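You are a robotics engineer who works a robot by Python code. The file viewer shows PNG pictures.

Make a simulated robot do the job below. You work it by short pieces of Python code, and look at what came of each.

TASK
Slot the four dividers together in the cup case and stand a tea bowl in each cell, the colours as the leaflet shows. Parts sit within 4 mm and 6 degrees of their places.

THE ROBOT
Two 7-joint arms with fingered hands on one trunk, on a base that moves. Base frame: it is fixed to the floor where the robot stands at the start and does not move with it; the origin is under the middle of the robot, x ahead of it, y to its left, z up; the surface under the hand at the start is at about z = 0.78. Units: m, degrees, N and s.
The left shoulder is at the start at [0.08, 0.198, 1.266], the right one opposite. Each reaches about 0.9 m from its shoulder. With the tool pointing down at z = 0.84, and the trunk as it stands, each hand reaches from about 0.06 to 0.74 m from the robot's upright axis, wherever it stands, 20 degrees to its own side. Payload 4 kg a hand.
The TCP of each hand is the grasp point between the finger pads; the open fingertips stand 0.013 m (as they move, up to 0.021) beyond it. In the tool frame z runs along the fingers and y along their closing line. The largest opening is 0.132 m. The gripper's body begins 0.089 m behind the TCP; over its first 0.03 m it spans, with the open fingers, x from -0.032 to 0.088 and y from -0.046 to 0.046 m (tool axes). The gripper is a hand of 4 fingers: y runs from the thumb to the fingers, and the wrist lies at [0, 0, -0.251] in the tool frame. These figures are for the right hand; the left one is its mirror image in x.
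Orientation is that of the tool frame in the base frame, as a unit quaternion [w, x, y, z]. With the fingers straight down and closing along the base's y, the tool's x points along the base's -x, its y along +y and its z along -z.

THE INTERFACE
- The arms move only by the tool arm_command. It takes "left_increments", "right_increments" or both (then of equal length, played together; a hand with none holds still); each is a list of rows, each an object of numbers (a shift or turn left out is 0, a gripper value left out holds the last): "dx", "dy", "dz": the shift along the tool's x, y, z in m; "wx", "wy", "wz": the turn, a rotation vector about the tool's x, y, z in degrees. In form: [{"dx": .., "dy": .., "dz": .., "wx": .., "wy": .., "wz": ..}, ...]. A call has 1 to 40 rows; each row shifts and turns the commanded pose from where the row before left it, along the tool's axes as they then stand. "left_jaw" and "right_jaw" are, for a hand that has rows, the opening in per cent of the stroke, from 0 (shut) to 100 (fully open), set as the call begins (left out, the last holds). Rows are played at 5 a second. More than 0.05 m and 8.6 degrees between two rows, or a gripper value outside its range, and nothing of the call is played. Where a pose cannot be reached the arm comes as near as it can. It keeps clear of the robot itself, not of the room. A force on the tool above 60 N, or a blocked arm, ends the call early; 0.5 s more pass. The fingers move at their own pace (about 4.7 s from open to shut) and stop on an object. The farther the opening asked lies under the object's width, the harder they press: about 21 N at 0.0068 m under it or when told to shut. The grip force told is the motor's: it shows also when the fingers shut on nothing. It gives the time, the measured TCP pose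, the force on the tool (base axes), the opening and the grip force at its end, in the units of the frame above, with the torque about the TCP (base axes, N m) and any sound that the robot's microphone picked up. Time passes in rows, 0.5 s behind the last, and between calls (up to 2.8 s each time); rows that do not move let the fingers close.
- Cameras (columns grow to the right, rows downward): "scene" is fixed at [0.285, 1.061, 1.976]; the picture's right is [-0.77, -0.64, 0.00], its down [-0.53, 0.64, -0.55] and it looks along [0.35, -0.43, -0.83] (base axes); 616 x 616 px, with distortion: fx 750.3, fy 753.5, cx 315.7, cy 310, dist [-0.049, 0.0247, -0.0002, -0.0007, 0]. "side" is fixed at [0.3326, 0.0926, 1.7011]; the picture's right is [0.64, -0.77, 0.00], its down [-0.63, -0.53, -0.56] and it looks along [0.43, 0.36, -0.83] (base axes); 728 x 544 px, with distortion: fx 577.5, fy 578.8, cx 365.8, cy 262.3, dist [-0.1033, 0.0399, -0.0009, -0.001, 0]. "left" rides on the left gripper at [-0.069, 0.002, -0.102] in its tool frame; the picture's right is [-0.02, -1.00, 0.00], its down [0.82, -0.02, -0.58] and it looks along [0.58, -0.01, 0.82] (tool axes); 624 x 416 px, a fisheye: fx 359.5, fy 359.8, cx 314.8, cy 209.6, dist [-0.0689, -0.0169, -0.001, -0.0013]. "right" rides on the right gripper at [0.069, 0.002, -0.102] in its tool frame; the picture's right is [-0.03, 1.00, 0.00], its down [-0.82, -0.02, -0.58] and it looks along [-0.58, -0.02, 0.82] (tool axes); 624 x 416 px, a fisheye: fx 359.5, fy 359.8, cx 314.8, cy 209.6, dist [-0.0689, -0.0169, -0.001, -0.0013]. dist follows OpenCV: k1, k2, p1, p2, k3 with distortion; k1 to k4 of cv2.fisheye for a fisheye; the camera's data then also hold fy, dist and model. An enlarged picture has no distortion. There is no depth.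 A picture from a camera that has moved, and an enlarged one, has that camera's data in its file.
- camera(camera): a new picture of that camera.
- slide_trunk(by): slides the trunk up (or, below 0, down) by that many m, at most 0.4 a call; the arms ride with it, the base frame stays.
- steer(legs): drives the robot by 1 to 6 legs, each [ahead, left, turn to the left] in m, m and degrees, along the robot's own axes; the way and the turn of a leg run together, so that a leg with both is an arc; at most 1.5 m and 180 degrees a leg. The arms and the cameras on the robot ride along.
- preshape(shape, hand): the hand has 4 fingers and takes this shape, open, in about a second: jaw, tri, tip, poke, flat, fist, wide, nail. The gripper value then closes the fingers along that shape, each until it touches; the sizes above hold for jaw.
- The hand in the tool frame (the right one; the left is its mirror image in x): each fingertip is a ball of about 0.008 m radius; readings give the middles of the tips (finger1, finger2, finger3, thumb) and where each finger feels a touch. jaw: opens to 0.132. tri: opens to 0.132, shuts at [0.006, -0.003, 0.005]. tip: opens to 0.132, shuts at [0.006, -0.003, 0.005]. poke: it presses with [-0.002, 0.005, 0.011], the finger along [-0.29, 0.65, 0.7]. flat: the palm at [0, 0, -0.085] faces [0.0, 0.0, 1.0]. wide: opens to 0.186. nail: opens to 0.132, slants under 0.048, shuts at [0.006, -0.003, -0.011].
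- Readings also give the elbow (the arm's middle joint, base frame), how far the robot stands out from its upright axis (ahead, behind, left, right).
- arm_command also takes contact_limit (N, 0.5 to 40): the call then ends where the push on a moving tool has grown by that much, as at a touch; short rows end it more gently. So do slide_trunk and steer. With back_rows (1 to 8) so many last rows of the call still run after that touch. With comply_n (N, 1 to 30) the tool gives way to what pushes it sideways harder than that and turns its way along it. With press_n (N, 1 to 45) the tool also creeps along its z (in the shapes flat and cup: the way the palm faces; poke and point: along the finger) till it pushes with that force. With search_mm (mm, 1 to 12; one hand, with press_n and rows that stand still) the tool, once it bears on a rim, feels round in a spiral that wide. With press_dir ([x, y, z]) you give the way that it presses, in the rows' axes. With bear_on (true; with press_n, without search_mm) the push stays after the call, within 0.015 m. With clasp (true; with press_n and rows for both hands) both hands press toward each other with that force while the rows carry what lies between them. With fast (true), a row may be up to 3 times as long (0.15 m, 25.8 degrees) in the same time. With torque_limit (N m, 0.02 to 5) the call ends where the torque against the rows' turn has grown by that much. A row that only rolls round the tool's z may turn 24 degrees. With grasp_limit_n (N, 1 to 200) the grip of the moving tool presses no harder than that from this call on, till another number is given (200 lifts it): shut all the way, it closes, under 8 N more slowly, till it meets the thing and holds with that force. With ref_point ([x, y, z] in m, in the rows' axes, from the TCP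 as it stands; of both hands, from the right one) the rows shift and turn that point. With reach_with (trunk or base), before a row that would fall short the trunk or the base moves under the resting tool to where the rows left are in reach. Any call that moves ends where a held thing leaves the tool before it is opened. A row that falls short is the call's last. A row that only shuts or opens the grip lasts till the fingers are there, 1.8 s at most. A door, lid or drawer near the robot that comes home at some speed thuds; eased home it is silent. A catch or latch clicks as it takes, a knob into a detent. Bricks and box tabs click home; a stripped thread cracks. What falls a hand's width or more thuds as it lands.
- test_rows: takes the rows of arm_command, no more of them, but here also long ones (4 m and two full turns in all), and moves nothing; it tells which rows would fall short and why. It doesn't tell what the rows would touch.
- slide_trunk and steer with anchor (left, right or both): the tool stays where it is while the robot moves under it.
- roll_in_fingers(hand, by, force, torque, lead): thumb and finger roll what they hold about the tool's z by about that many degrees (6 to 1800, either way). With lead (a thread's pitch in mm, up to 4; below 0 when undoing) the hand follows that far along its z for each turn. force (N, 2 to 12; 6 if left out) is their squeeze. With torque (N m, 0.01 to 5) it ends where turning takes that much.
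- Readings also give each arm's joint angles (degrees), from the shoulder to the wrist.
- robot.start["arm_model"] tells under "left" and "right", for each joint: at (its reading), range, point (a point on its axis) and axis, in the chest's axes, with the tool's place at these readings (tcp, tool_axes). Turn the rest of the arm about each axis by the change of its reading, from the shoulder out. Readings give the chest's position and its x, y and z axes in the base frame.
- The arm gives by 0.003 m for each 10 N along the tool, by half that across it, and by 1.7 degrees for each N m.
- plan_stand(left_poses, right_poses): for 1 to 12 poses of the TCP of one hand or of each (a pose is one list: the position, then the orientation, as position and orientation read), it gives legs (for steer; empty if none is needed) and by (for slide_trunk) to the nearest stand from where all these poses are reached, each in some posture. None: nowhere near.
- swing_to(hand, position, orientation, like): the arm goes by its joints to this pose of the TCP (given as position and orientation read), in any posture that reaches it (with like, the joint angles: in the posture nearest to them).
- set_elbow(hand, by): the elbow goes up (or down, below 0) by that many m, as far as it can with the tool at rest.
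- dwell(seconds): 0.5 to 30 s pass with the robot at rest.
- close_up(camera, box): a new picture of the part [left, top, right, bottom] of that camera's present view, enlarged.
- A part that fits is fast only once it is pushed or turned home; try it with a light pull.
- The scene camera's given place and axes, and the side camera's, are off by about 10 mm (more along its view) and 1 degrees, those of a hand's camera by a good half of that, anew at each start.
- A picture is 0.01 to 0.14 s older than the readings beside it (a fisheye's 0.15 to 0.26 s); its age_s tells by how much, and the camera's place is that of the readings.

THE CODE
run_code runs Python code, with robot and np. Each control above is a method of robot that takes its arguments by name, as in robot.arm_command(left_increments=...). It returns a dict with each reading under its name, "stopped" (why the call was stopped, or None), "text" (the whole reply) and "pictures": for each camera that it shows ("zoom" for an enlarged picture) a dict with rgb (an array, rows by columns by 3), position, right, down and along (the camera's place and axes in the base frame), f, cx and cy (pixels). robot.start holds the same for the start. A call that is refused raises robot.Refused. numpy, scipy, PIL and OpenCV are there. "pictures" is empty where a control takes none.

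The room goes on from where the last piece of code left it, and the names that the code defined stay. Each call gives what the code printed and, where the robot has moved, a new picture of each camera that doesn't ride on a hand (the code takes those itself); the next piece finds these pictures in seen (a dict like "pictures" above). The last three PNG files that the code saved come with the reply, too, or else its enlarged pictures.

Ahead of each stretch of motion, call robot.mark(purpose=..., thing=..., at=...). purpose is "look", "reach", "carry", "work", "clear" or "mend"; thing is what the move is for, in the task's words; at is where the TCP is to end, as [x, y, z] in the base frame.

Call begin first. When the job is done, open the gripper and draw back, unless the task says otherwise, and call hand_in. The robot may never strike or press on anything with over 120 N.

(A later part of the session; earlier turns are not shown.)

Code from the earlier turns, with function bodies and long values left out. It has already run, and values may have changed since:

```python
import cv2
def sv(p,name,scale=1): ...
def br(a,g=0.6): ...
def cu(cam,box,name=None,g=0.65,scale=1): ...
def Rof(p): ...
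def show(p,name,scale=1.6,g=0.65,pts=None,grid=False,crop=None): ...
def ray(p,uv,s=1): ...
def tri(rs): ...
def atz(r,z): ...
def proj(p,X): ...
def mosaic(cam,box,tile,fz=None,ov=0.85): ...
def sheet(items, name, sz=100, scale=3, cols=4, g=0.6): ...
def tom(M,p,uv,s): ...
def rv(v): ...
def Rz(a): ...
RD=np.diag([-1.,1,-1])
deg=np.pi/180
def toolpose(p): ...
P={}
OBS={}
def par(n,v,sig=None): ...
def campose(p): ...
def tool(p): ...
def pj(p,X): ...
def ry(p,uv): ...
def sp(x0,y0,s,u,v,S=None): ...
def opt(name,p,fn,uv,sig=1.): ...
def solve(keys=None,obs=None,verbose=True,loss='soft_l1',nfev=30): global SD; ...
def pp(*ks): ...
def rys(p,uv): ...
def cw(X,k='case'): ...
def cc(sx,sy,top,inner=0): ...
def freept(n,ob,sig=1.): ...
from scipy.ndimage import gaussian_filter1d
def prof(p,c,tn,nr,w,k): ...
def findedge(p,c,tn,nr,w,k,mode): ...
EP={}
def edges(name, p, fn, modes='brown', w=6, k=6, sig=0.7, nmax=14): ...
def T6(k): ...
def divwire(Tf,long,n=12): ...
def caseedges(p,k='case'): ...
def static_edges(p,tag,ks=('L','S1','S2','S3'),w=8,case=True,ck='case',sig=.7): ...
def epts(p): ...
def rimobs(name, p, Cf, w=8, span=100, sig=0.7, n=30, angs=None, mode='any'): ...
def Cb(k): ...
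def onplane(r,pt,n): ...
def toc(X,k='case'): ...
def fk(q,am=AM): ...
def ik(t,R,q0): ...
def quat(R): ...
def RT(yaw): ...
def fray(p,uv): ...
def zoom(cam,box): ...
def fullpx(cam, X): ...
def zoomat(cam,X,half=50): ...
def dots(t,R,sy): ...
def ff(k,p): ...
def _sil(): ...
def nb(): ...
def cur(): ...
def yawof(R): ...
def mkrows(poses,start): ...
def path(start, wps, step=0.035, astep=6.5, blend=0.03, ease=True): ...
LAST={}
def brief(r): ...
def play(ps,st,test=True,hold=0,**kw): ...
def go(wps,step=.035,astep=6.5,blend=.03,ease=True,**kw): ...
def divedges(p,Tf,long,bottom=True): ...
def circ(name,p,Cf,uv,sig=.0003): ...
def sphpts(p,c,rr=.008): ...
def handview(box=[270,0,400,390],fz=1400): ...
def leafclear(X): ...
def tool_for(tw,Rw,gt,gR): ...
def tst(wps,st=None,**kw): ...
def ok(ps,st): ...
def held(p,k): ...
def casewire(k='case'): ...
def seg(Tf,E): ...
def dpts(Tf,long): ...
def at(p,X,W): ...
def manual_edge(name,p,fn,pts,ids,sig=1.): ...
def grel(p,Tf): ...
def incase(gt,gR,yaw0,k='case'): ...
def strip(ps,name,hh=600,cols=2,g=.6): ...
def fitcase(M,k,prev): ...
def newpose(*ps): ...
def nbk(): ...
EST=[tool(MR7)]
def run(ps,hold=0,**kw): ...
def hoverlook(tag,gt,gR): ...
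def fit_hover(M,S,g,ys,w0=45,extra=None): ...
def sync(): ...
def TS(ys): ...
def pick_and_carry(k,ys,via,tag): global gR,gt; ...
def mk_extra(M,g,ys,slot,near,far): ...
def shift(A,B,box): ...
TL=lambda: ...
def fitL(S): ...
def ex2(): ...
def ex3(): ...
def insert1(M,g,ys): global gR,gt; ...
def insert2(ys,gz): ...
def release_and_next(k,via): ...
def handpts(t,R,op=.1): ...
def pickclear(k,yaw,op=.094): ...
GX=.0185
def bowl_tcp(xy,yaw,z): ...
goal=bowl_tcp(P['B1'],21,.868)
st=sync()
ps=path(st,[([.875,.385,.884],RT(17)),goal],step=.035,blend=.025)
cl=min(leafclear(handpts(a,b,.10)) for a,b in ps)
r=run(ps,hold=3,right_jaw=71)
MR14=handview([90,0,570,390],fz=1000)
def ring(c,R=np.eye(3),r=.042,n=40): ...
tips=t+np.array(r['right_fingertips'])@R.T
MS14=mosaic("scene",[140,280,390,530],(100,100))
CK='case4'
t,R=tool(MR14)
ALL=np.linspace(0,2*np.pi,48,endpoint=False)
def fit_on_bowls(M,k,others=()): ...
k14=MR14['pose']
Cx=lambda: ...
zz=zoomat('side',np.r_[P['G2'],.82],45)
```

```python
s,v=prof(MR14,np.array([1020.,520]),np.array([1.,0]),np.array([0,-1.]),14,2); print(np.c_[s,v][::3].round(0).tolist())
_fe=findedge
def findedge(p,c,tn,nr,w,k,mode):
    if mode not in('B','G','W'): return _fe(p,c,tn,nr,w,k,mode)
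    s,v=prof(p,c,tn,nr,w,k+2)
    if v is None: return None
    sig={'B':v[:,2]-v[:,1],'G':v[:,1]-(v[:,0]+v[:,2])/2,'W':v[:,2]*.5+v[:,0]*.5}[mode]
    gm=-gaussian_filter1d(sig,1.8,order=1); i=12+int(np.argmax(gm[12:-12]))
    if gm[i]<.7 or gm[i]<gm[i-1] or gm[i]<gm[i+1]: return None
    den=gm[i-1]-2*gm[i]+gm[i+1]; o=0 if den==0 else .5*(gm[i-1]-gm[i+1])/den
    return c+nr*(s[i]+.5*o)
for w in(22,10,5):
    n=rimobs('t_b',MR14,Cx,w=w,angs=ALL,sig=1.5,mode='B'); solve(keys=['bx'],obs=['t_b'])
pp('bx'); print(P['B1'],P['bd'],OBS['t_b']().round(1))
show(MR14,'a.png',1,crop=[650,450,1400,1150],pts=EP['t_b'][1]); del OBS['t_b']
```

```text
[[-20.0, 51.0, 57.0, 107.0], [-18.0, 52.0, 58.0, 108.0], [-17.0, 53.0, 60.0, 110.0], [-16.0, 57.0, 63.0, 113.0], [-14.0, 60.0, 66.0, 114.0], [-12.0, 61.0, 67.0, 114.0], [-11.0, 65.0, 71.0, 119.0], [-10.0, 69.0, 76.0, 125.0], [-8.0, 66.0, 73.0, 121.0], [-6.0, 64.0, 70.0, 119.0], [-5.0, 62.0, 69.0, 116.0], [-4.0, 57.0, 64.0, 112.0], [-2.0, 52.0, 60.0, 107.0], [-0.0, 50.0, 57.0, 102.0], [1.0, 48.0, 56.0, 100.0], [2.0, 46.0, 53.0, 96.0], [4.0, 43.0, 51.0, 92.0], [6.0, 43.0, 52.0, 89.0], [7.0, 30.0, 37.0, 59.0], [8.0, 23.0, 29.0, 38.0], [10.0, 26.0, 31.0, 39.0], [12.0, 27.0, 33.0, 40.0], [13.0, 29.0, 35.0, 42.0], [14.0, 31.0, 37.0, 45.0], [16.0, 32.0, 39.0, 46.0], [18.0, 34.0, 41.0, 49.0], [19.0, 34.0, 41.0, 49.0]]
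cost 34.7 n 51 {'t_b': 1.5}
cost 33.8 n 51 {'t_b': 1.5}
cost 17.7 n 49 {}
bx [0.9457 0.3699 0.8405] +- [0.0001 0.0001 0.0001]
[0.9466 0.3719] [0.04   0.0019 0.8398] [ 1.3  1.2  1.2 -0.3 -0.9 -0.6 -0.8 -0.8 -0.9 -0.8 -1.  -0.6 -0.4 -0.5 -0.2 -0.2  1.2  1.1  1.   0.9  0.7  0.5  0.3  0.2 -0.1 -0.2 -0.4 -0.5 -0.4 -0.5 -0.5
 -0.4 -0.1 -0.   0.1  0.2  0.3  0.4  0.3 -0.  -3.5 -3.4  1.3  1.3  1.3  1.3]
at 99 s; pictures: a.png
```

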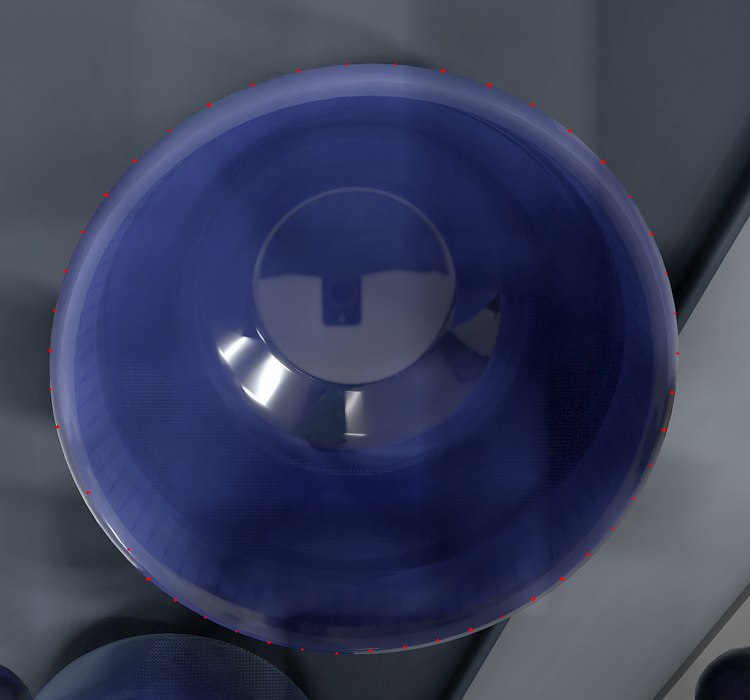

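```python
def fit_on_bowls(M,k,others=()):
    P[M['pose']]=np.zeros(6)
    for w in(26,10,5):
        n=[rimobs('t_b',M,Cb(k),w=w,angs=ALL,sig=1.5,mode=k[0])]+[rimobs('t_'+o,M,Cb(o),w=w,span=75,n=16,sig=2.5,mode=o[0]) for o in others]
        solve(keys=[M['pose']],obs=[o for o in OBS if o.startswith('t_')],verbose=w==5)
    for o in list(OBS):
        if o.startswith('t_'): del OBS[o]
    print(n); pp(M['pose']); t,R=EST[0]=tool(M); print('tool',t,yawof(R),'bowl in tool',(Cb(k)()[0]-t)@R*1000)
Rs=sync()[1]; fit_on_bowls(MR14,'B1',['B2']); EST[0]=(EST[0][0],Rs)
ZG=P['bd'][2]+.0002
r=run(path(EST[0],[bowl_tcp(P['B1'],21,ZG)],step=.01),hold=2)
r=run([],hold=5,right_jaw=59,grasp_limit_n=200,test=False)
MR15=handview([90,0,570,390],fz=1000); show(MR15,'a.png',.6)
z=zoomat('scene',np.r_[P['B1'],.84]); z2=zoomat('side',np.r_[P['B1'],.84],45); strip([z,z2],'b.png')
```

```text
cost 20.4 n 67 {}
[45, 16]
p15 [ 0.001   0.0018 -0.0008  0.0034  0.0013 -0.0039] +- [0.0001 0.0001 0.0001 0.0034 0.0016 0.0026]
tool [0.9633 0.3774 0.8663] [ 0.2984  0.2477 20.4308] bowl in tool [17.4174  0.5681 26.617 ]
stopped None | t 100.9 pos [0.9643, 0.3785, 0.8425] F [1.7, -0.4, 0.9] T [-0.01, -0.03, -0.01] w 0.0935 gf 0.1 q [33.6, 5.5, 55.4, 42.6, 133.1, 129.8, 23.5]
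   right_mean force: [0.08, 0.17, -0.14]
   right_fingertips: [[0.0179, 0.0558, 0.0057], [-0.0177, 0.054, 0.0054], [-0.0172, -0.0549, 0.005], [0.0189, -0.0558, 0.0049]]
   right joints allow a turn about the tool's z of: [160.0, -200.0]
   at [0.9644 0.378  0.8403] [-0.0709 -0.0633 21.081 ] err mm [ 0.5  -0.57  0.32] deg [-0.04 -0.08  0.08]
stopped None | t 103.8 pos [0.9633, 0.3796, 0.8411] F [0.8, -1.1, -0.2] T [0.03, -0.02, 0.05] w 0.0737 gf 0.1 q [33.5, 5.2, 55.5, 42.8, 133.1, 129.9, 23.6]
   right_mean force: [-0.02, -0.07, 0.11]
   right_fingertips: [[0.0179, 0.0466, 0.0062], [-0.0185, 0.0415, 0.0052], [-0.0185, -0.0406, 0.0049], [0.0194, -0.0469, 0.0052]]
   right_touch: [[0.0188, 0.0406, 0.0045], -, -, [0.018, -0.0417, 0.0015]]
   right joints allow a turn about the tool's z of: [160.0, -200.0]
at 104 s; pictures: scene, side, a.png, b.png
```

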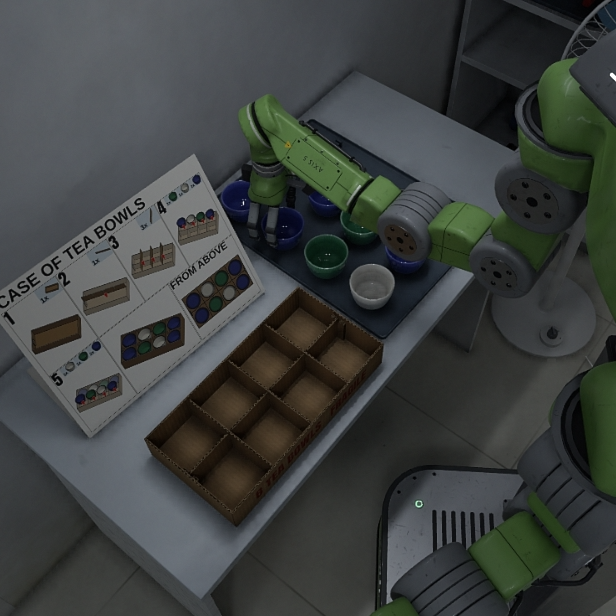

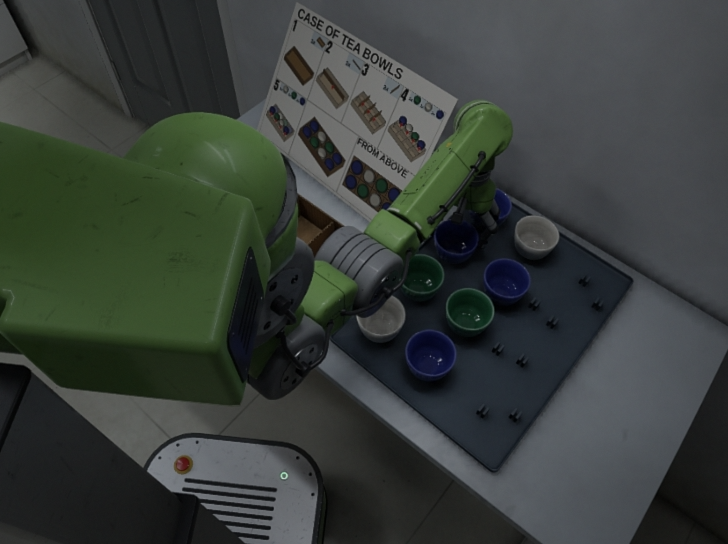

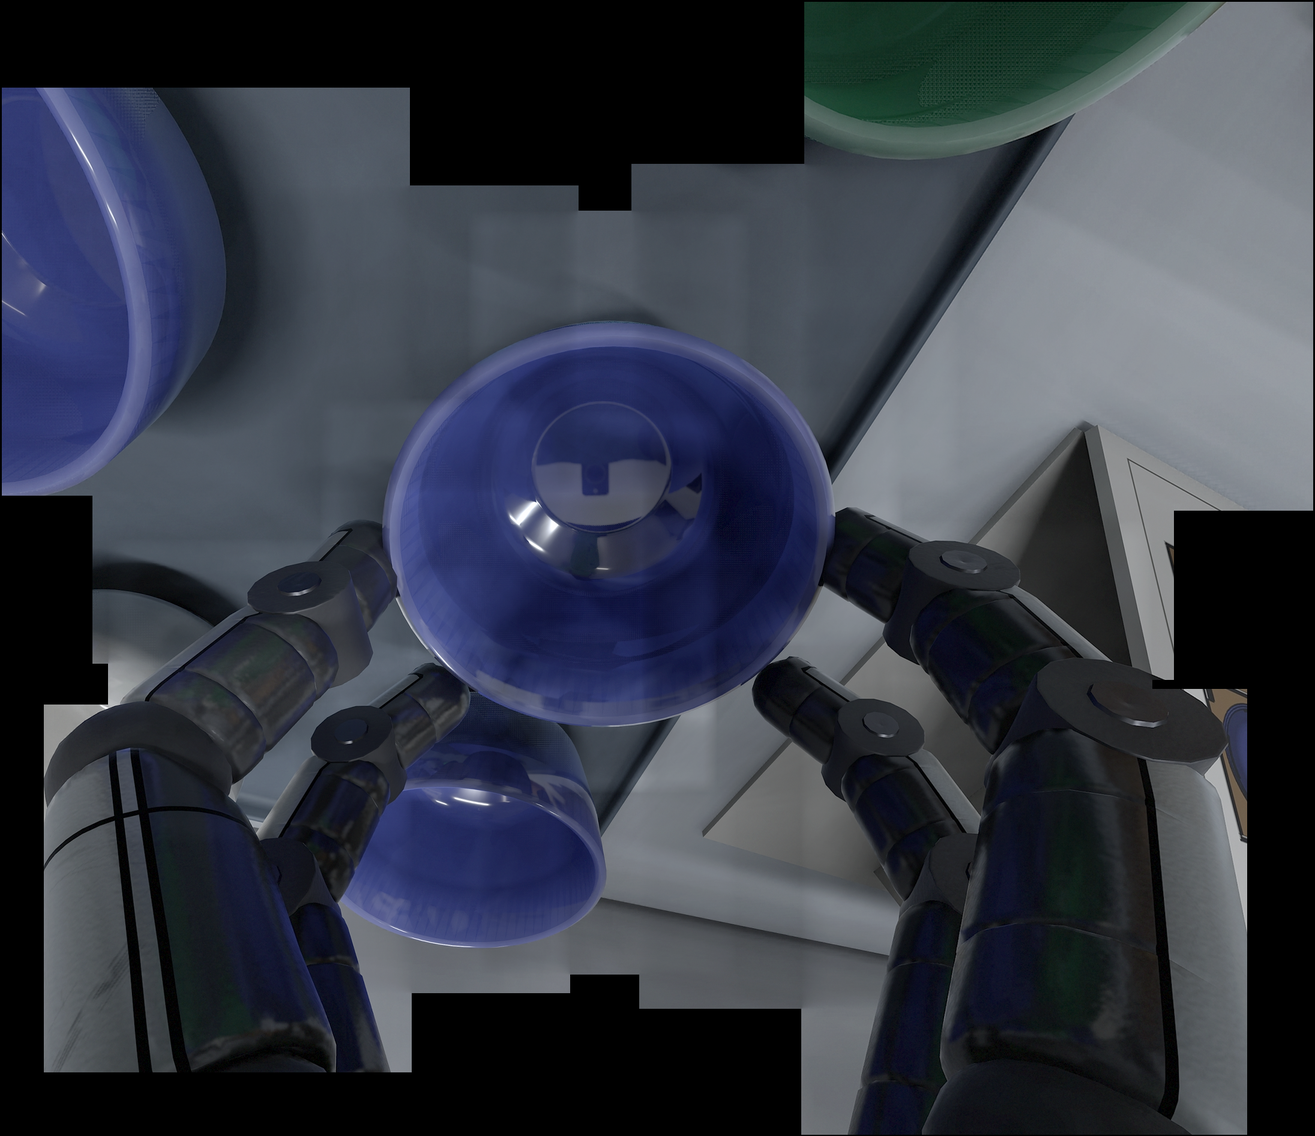

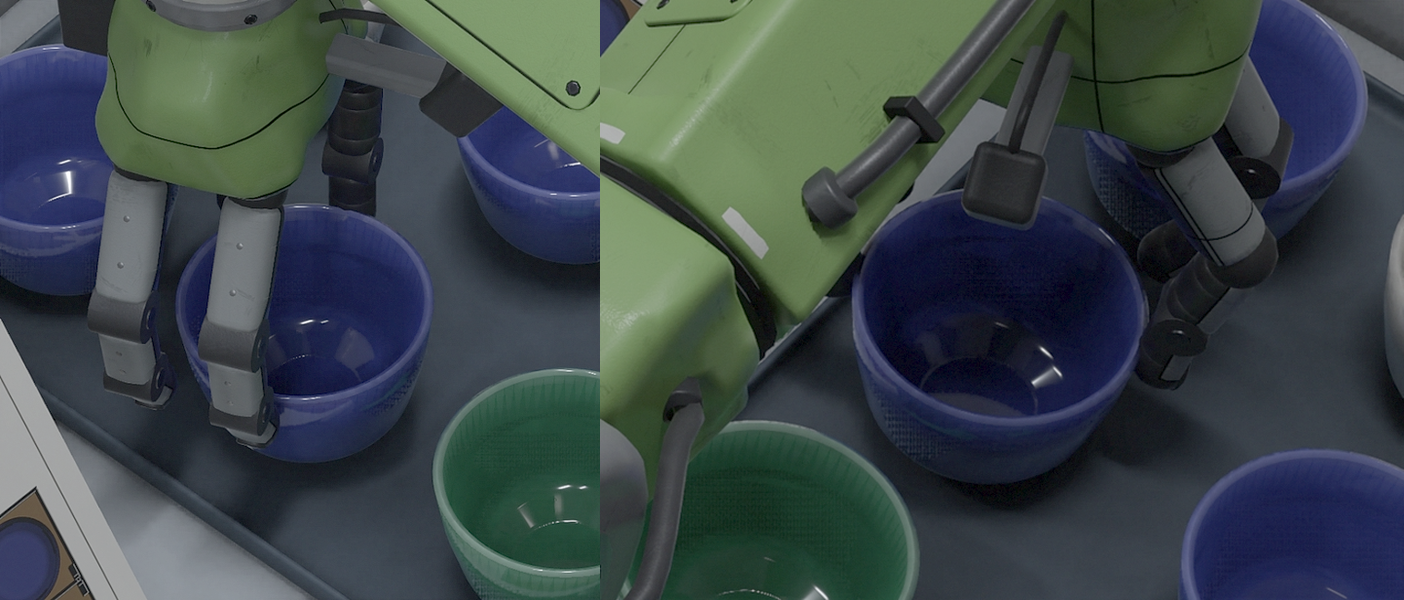

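```python
r=robot.dwell(seconds=0.8); LAST['r']=r; brief(r)
```

```text
stopped None | t 104.6 pos [0.9634, 0.3796, 0.8411] F [-0.3, -0.7, -0.1] T [0.02, -0.06, -0.03] w 0.0737 gf 0.2 q [33.5, 5.2, 55.5, 42.8, 133.1, 129.9, 23.6]
   right_mean force: [0.22, 0.24, -0.09]
   right_fingertips: [[0.0179, 0.0466, 0.0062], [-0.0185, 0.0415, 0.0052], [-0.0185, -0.0406, 0.0049], [0.0194, -0.0469, 0.0052]]
   right_touch: [[0.0188, 0.0398, 0.0038], -, -, [0.017, -0.0422, 0.001]]
at 105 s; pictures: scene, side
```

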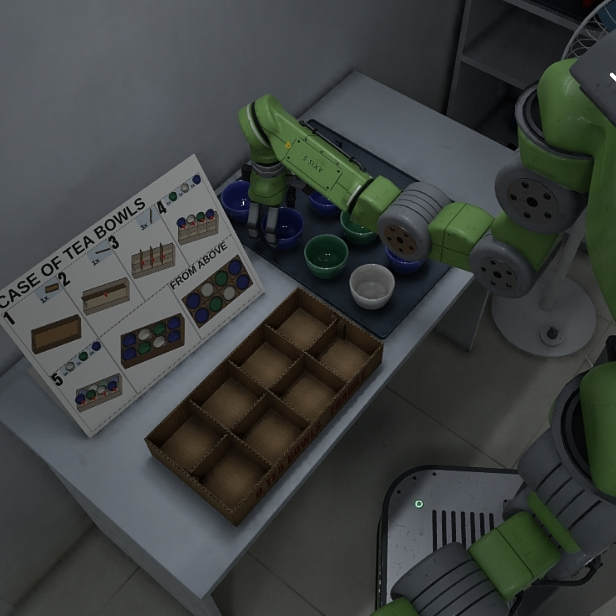

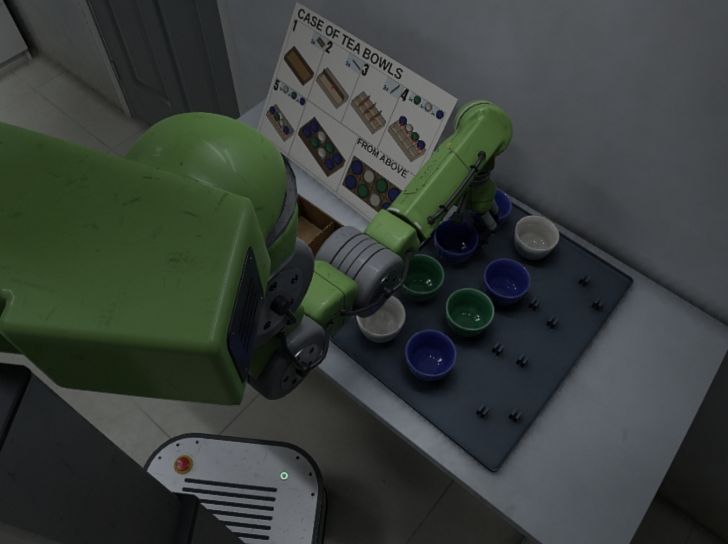

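```python
t,R=EST[0]
cell=cw([.048,-.144,0],CK)[0]
robot.mark(purpose="carry",thing="blue tea bowl",at=[float(x) for x in bowl_tcp(cell[:2],45,.839)[0]])
r=run(path(EST[0],[(t+[0,0,.004],R)],step=.002,ease=False),hold=5)
z=zoom('right',[190,0,470,280]); z2=zoomat('side',np.r_[P['B1'],.84],45); strip([z,z2],'b.png')
par('gb',[GX,0,0.,0,0],[.01,.01,.01,.1,.2])
def Cg(p):
    def f():
        t,R=tool(p); g=P['gb']; return t+R@g[:3],R@RD@rv([g[3],g[4],0])
    return f
def fit_held(M,col,ws=(22,10,5)):
    for w in ws:
        n=rimobs('t_g',M,Cg(M),w=w,angs=ALL,sig=1.5,mode=col); solve(keys=['gb'],obs=['t_g'],verbose=False)
    print('held bowl mm',(P['gb'][:3]*1000).round(2),'tilt deg',(P['gb'][3:]/deg).round(1),n,'rms',np.sqrt(np.mean(OBS['t_g']()**2)).round(2)); del OBS['t_g']
fit_held(MR15,'B'); fit_held(z,'B',(12,6,4))
```

```text
stopped None | t 106.1 pos [0.9641, 0.3785, 0.8451] F [0.7, 0.5, -1.2] T [-0.01, -0.01, -0.03] w 0.0738 gf 0.7 q [33.6, 5.3, 56.1, 42.6, 132.6, 130.6, 23.0]
   right_mean force: [-0.34, 0.32, -1.42]
   right_fingertips: [[0.0179, 0.0466, 0.0062], [-0.0185, 0.0415, 0.0052], [-0.0185, -0.0406, 0.0049], [0.0194, -0.0469, 0.0052]]
   right_touch: [[0.0192, 0.0406, 0.0037], -, -, [0.0189, -0.041, 0.0008]]
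   right joints allow a turn about the tool's z of: [160.0, -200.0]
   at [0.9637 0.3784 0.8444] [-0.1286 -0.1603 21.1758] err mm [-0.14 -0.1   0.44] deg [-0.06 -0.2   0.18]
held bowl mm [18.97 -0.14  1.18] tilt deg [-0.3 -0.2] 47 rms 1.49
held bowl mm [18.95 -0.02  1.94] tilt deg [-0.3 -1.1] 48 rms 0.96
at 106 s; pictures: scene, side, b.png
```

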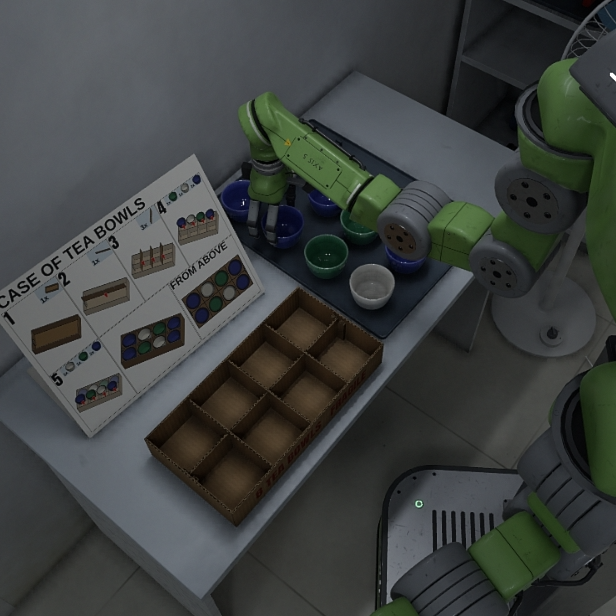

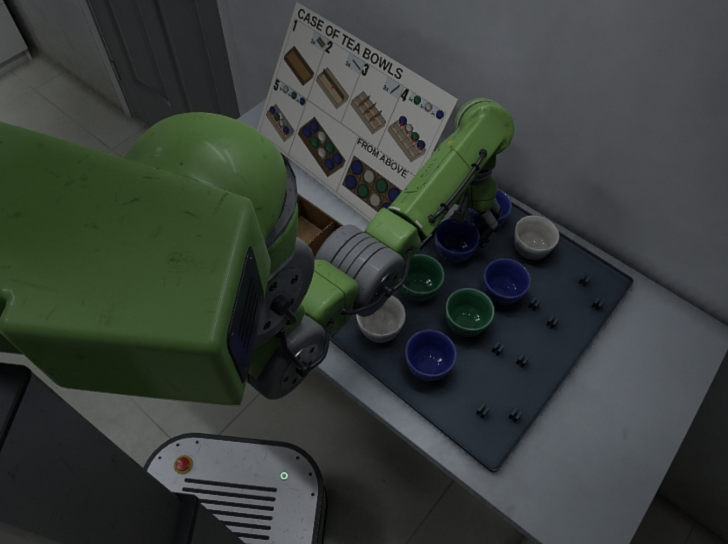

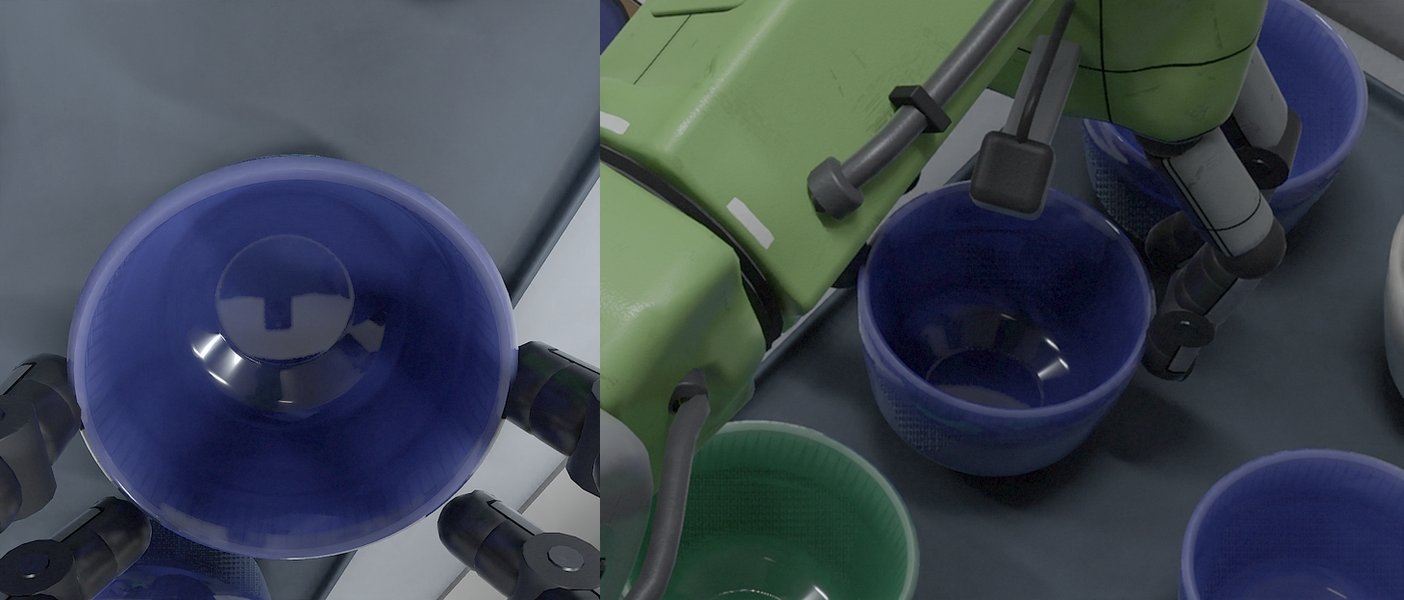

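```python
r=robot.dwell(seconds=3); LAST['r']=r; brief(r)
zb=zoom('right',[190,0,470,280]); fit_held(zb,'B',(6,4)); print(shift(z,zb,[200,230,400,400]))
```

```text
stopped None | t 109.1 pos [0.9641, 0.3785, 0.8451] F [-0.6, -0.5, -1.9] T [0.04, -0.01, 0.0] w 0.0738 gf 0.5 q [33.6, 5.3, 56.1, 42.6, 132.6, 130.6, 23.0]
   right_mean force: [-0.02, 0.04, -1.27]
   right_fingertips: [[0.0179, 0.0466, 0.0062], [-0.0185, 0.0415, 0.0052], [-0.0185, -0.0406, 0.0049], [0.0194, -0.0469, 0.0052]]
   right_touch: [[0.0183, 0.0413, 0.0043], -, -, [0.0185, -0.0409, 0.0008]]
held bowl mm [18.95 -0.02  1.96] tilt deg [-0.3 -1.1] 48 rms 0.96
((-0.015915404801660316, -0.012078592601611149), 0.9968120314545101)
at 109 s; pictures: scene, side, 666_zoom.png
```

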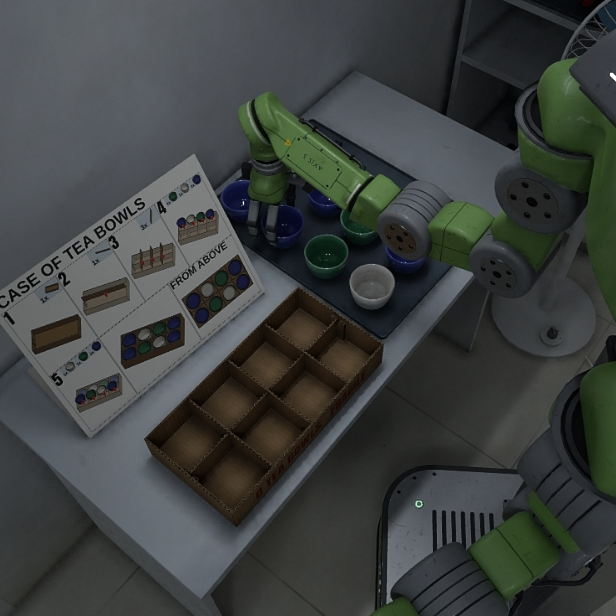

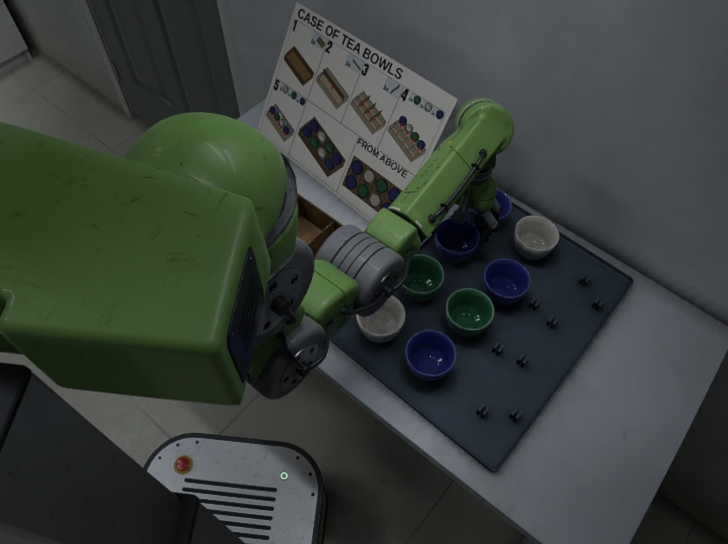

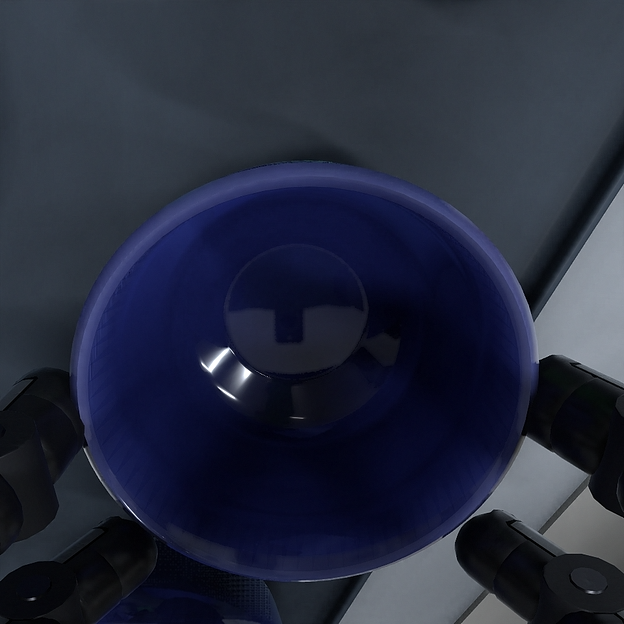

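```python
def bowlpts(t,R): return np.r_[ring(t+R@[GX,0,0],n=16),ring(t+R@[GX,0,.045],r=.035,n=16)]
def carry(via,goal,z0=None,step=.028):
    st=EST[0]; t,R=st; ps=[]
    if z0 is None: ps=[(t+[0,0,.003],R),(t+[0,0,.011],R)]
    else: ps=[(t+[0,0,.007],R)]
    ps+=path(ps[-1],[(np.r_[t[:2],.915],R)]+via+[goal],step=step,astep=7,blend=.02)
    cl=min(leafclear(np.r_[handpts(a,b,.08),bowlpts(a,b)]) for a,b in ps)
    return ps,cl,ok(ps,st)
CY=P[CK][3]/deg
def cellgoal(cx,cy,yaw,z,d=(0,0)): return bowl_tcp(cw([cx+d[0],cy+d[1],0],CK)[0][:2],yaw+CY,z)
goal=cellgoal(.048,-.144,45,.911,(.001,0))
ps,cl,o=carry([([.86,.405,.914],RT(35))],goal,z0=1); print(len(ps),cl,o); assert cl>.015 and o
r=run(ps,hold=3)
MR16=handview([90,0,570,390],fz=1000); fit_held(MR16,'B',(10,5))
def gridwire(): return np.concatenate([casewire(CK),divwire(TL,True)]+[divwire(TS(y-.001),False,6) for y in(-.096,0,.096)])
def gridtop(): W=gridwire(); return W[W[:,2]>.84]
def pjv(p,X): o,R=campose(p); return pj(p,X[(X-o)@R[:,2]>.01])
show(MR16,'a.png',.6,pts=pjv(MR16,gridtop()))
```

```text
14 0.01806892307933977 True
stopped None | t 113.5 pos [0.7882, 0.5352, 0.9136] F [-0.4, 0.0, -0.8] T [0.0, 0.0, 0.03] w 0.0738 gf 0.6 q [6.8, -33.3, 88.2, 62.1, 109.9, 159.6, 3.2]
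   right_mean force: [0.09, -0.02, -1.35]
   right_fingertips: [[0.0179, 0.0466, 0.0062], [-0.0185, 0.0415, 0.0052], [-0.0185, -0.0406, 0.0049], [0.0194, -0.0469, 0.0052]]
   right_touch: [[0.0184, 0.0413, 0.0033], -, -, [0.0184, -0.0408, 0.0005]]
   right joints allow a turn about the tool's z of: [170.0, -180.0]
   at [0.7892 0.5343 0.9117] [ 0.1984  0.1314 45.1006] err mm [-0.09  0.13  0.74] deg [0.05 0.23 0.34]
held bowl mm [19.12 -0.04  0.89] tilt deg [-0.1  0.3] 45 rms 0.94
at 113 s; pictures: scene, side, a.png
```

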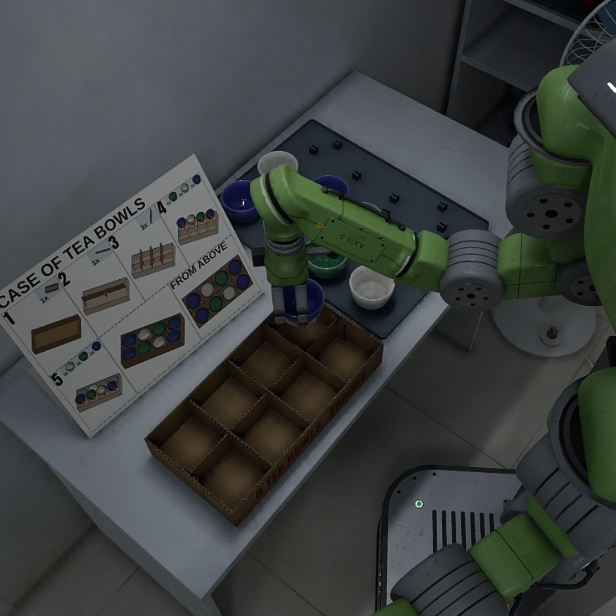

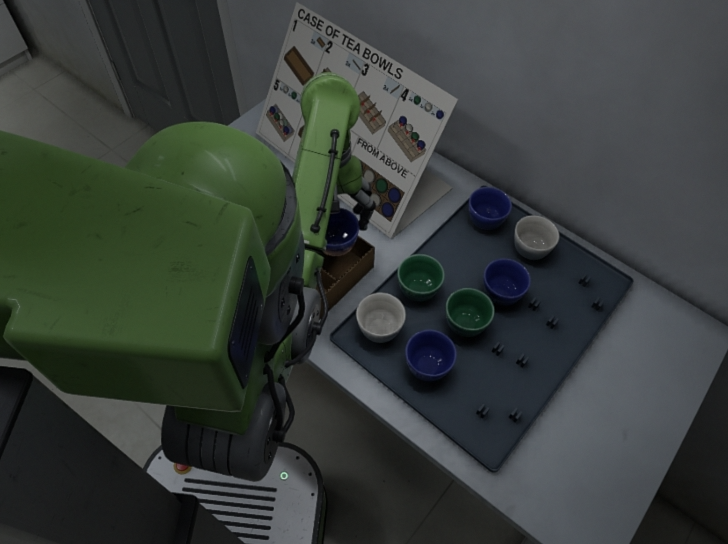

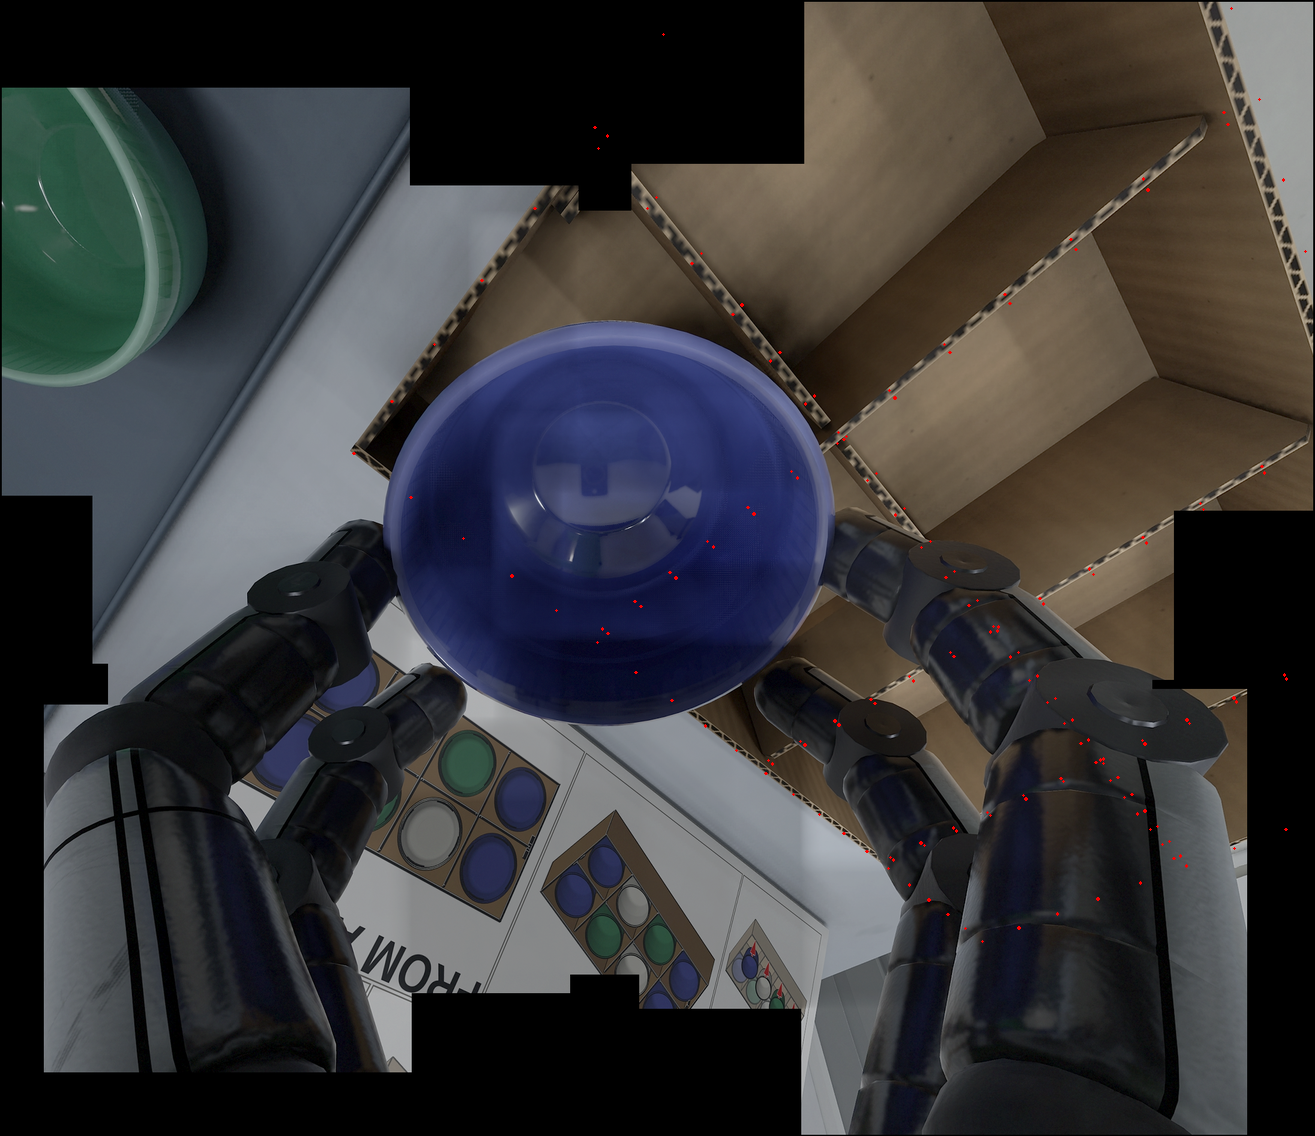

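```python
from scipy.ndimage import uniform_filter1d
par('grid',[.0004,-.097,0,-.001,0,.095,0],[.001,.002,.02,.002,.02,.002,.02])  # L x ; (y,yaw) of three shorts
def gridlines():
    W,L,H,t=P['cd']; g=P['grid']; E=[]
    for s in(-1,1):
        E+=[[[s*(W-t)/2,-L/2,H],[s*(W-t)/2,L/2,H]],[[-W/2,s*(L-t)/2,H],[W/2,s*(L-t)/2,H]]]
    E+=[[[g[0],-.18,.063],[g[0],.18,.063]]]
    for i in range(3): E+=[[[-.09,g[1+2*i]-.09*g[2+2*i],.063],[.09,g[1+2*i]+.09*g[2+2*i],.063]]]
    return cw(np.array(E).reshape(-1,3),CK).reshape(-1,2,3)
def bands(name,p,wm=.004,sig=.0003):
    E=gridlines(); o,R=campose(p); pts=[];ids=[];sc=[]; H,W=p['rgb'].shape[:2]
    for j,(a,b) in enumerate(E):
        L=np.linalg.norm(b-a); tn=(b-a)/L; nr=np.cross([0,0,1],tn)
        off=np.arange(-wm-.003,wm+.00301,.0001); al=np.linspace(-.007,.007,36)
        for s in np.arange(.011,L-.009,.014):
            c=a+tn*s; X=(c+off[None,:,None]*nr+al[:,None,None]*tn).reshape(-1,3)
            if ((X-o)@R[:,2]).min()<.02: continue
            g=pj(p,X).reshape(len(al),len(off),2)
            if g.min()<1 or g[...,0].max()>W-2 or g[...,1].max()>H-2: continue
            if np.linalg.norm(g[0,30]-g[0,0])<6: continue
            v=cv2.remap(p['rgb'],g[...,0].astype('f4'),g[...,1].astype('f4'),cv2.INTER_LINEAR).astype(float)
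            if (v.sum(2)==0).mean()>.02: continue
            lum=v.mean(2); sd=lum.std(0)/(lum.mean(0)+8); m=v.mean(0)
            bs=uniform_filter1d(sd,22); i=30+int(np.argmax(bs[30:-30]))
            bb=m[i-12:i+13].mean(0)
            if bs[i]<.17 or (bb[0]-bb[2])/(bb.sum()+10)<.04 or bb[1]>bb[0] or max(sd[i-28:i-21].mean(),sd[i+22:i+29].mean())>.35*bs[i]: continue
            q0,q1,q2=pj(p,[c+off[i]*nr,c+(off[i]+.001)*nr,c+off[i]*nr+.001*tn]); t2=(q2-q0)/np.linalg.norm(q2-q0); d=q1-q0
            pts.append(q0);ids.append(j);sc.append((t2[0]*d[1]-t2[1]*d[0])/.001)
    pts=np.array(pts);ids=np.array(ids);sc=np.array(sc); EP[name]=(p,pts,ids)
    def res():
        q=pj(p,gridlines().reshape(-1,3)).reshape(-1,2,2)
        o,d=rys(p,pts); E=gridlines()[ids]; X=o+d*((E[:,0,2]-o[2])/d[:,2])[:,None]; t=E[:,1]-E[:,0]; t/=np.linalg.norm(t,axis=1)[:,None]; e=X-E[:,0]
        return (t[:,0]*e[:,1]-t[:,1]*e[:,0])/sig
    OBS[name]=res; return np.bincount(ids,minlength=8)
def bandres(name): r=OBS[name](); ids=EP[name][2]; return {int(j):round(float(np.median(r[ids==j])*.3),2) for j in np.unique(ids)}
print(bands('t_g',MS14)); solve(keys=['grid'],obs=['t_g']); pp('grid'); print(bandres('t_g')); del OBS['t_g']
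def fit_grid(M):
    k=M['pose']; P[k]=np.zeros(6); n=bands('t_g',M); solve(keys=[k],obs=['t_g']); print(n,bandres('t_g')); del OBS['t_g']; pp(k)
    EST[0]=tool(M); return EST[0]
def report(cx,cy):
    t,R=EST[0]; c=np.array([cx,cy,0]); print('bowl in cell mm',((toc(t+R@P['gb'][:3],CK)-c)*1000).round(1),'hand',yawof(R).round(2)); print(((toc(t+np.array(LAST['r']['right_fingertips'])@R.T,CK)-c)*1000).round(1).tolist())
fit_grid(MR16); report(.048,-.144)
show(MR16,'a.png',.6,pts=EP['t_g'][1])
z=zoomat('side',EST[0][0],45); z2=zoomat('scene',EST[0][0])
sheet([(q,pj(q,Cg(MR16)()[0])[0],'',pj(q,ring(*Cg(MR16)()))) for q in(z,z2)],'b.png',sz=400,scale=1.6,cols=2)
```

```text
[21 13 27  9 19  9  9  8]
cost 40.0 n 122 {'t_g': 1.4}
grid [ 0.0007 -0.0966  0.0032 -0.001  -0.0033  0.0964  0.0032] +- [0.0001 0.0001 0.0018 0.0001 0.0018 0.0001 0.002 ]
{0: 0.1, 1: -0.1, 2: -0.4, 3: 0.2, 4: 0.0, 5: 0.01, 6: 0.01, 7: 0.01}
cost 9.4 n 31 {}
[1 2 8 0 5 5 4 0] {0: 0.2, 1: 0.22, 2: -0.08, 4: -0.04, 5: -0.06, 6: -0.11}
p17 [-0.0004  0.0012  0.001   0.0009  0.0019  0.0008] +- [0.0002 0.0002 0.0004 0.0021 0.002  0.0012]
bowl in cell mm [  0.2   0.8 132.7] hand [ 0.31  0.17 45.15]
[[-32.2, 34.4, 127.6], [-3.0, 56.7, 128.5], [55.4, -0.9, 128.4], [33.3, -32.3, 128.1]]
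at 113 s; pictures: a.png, b.png
```

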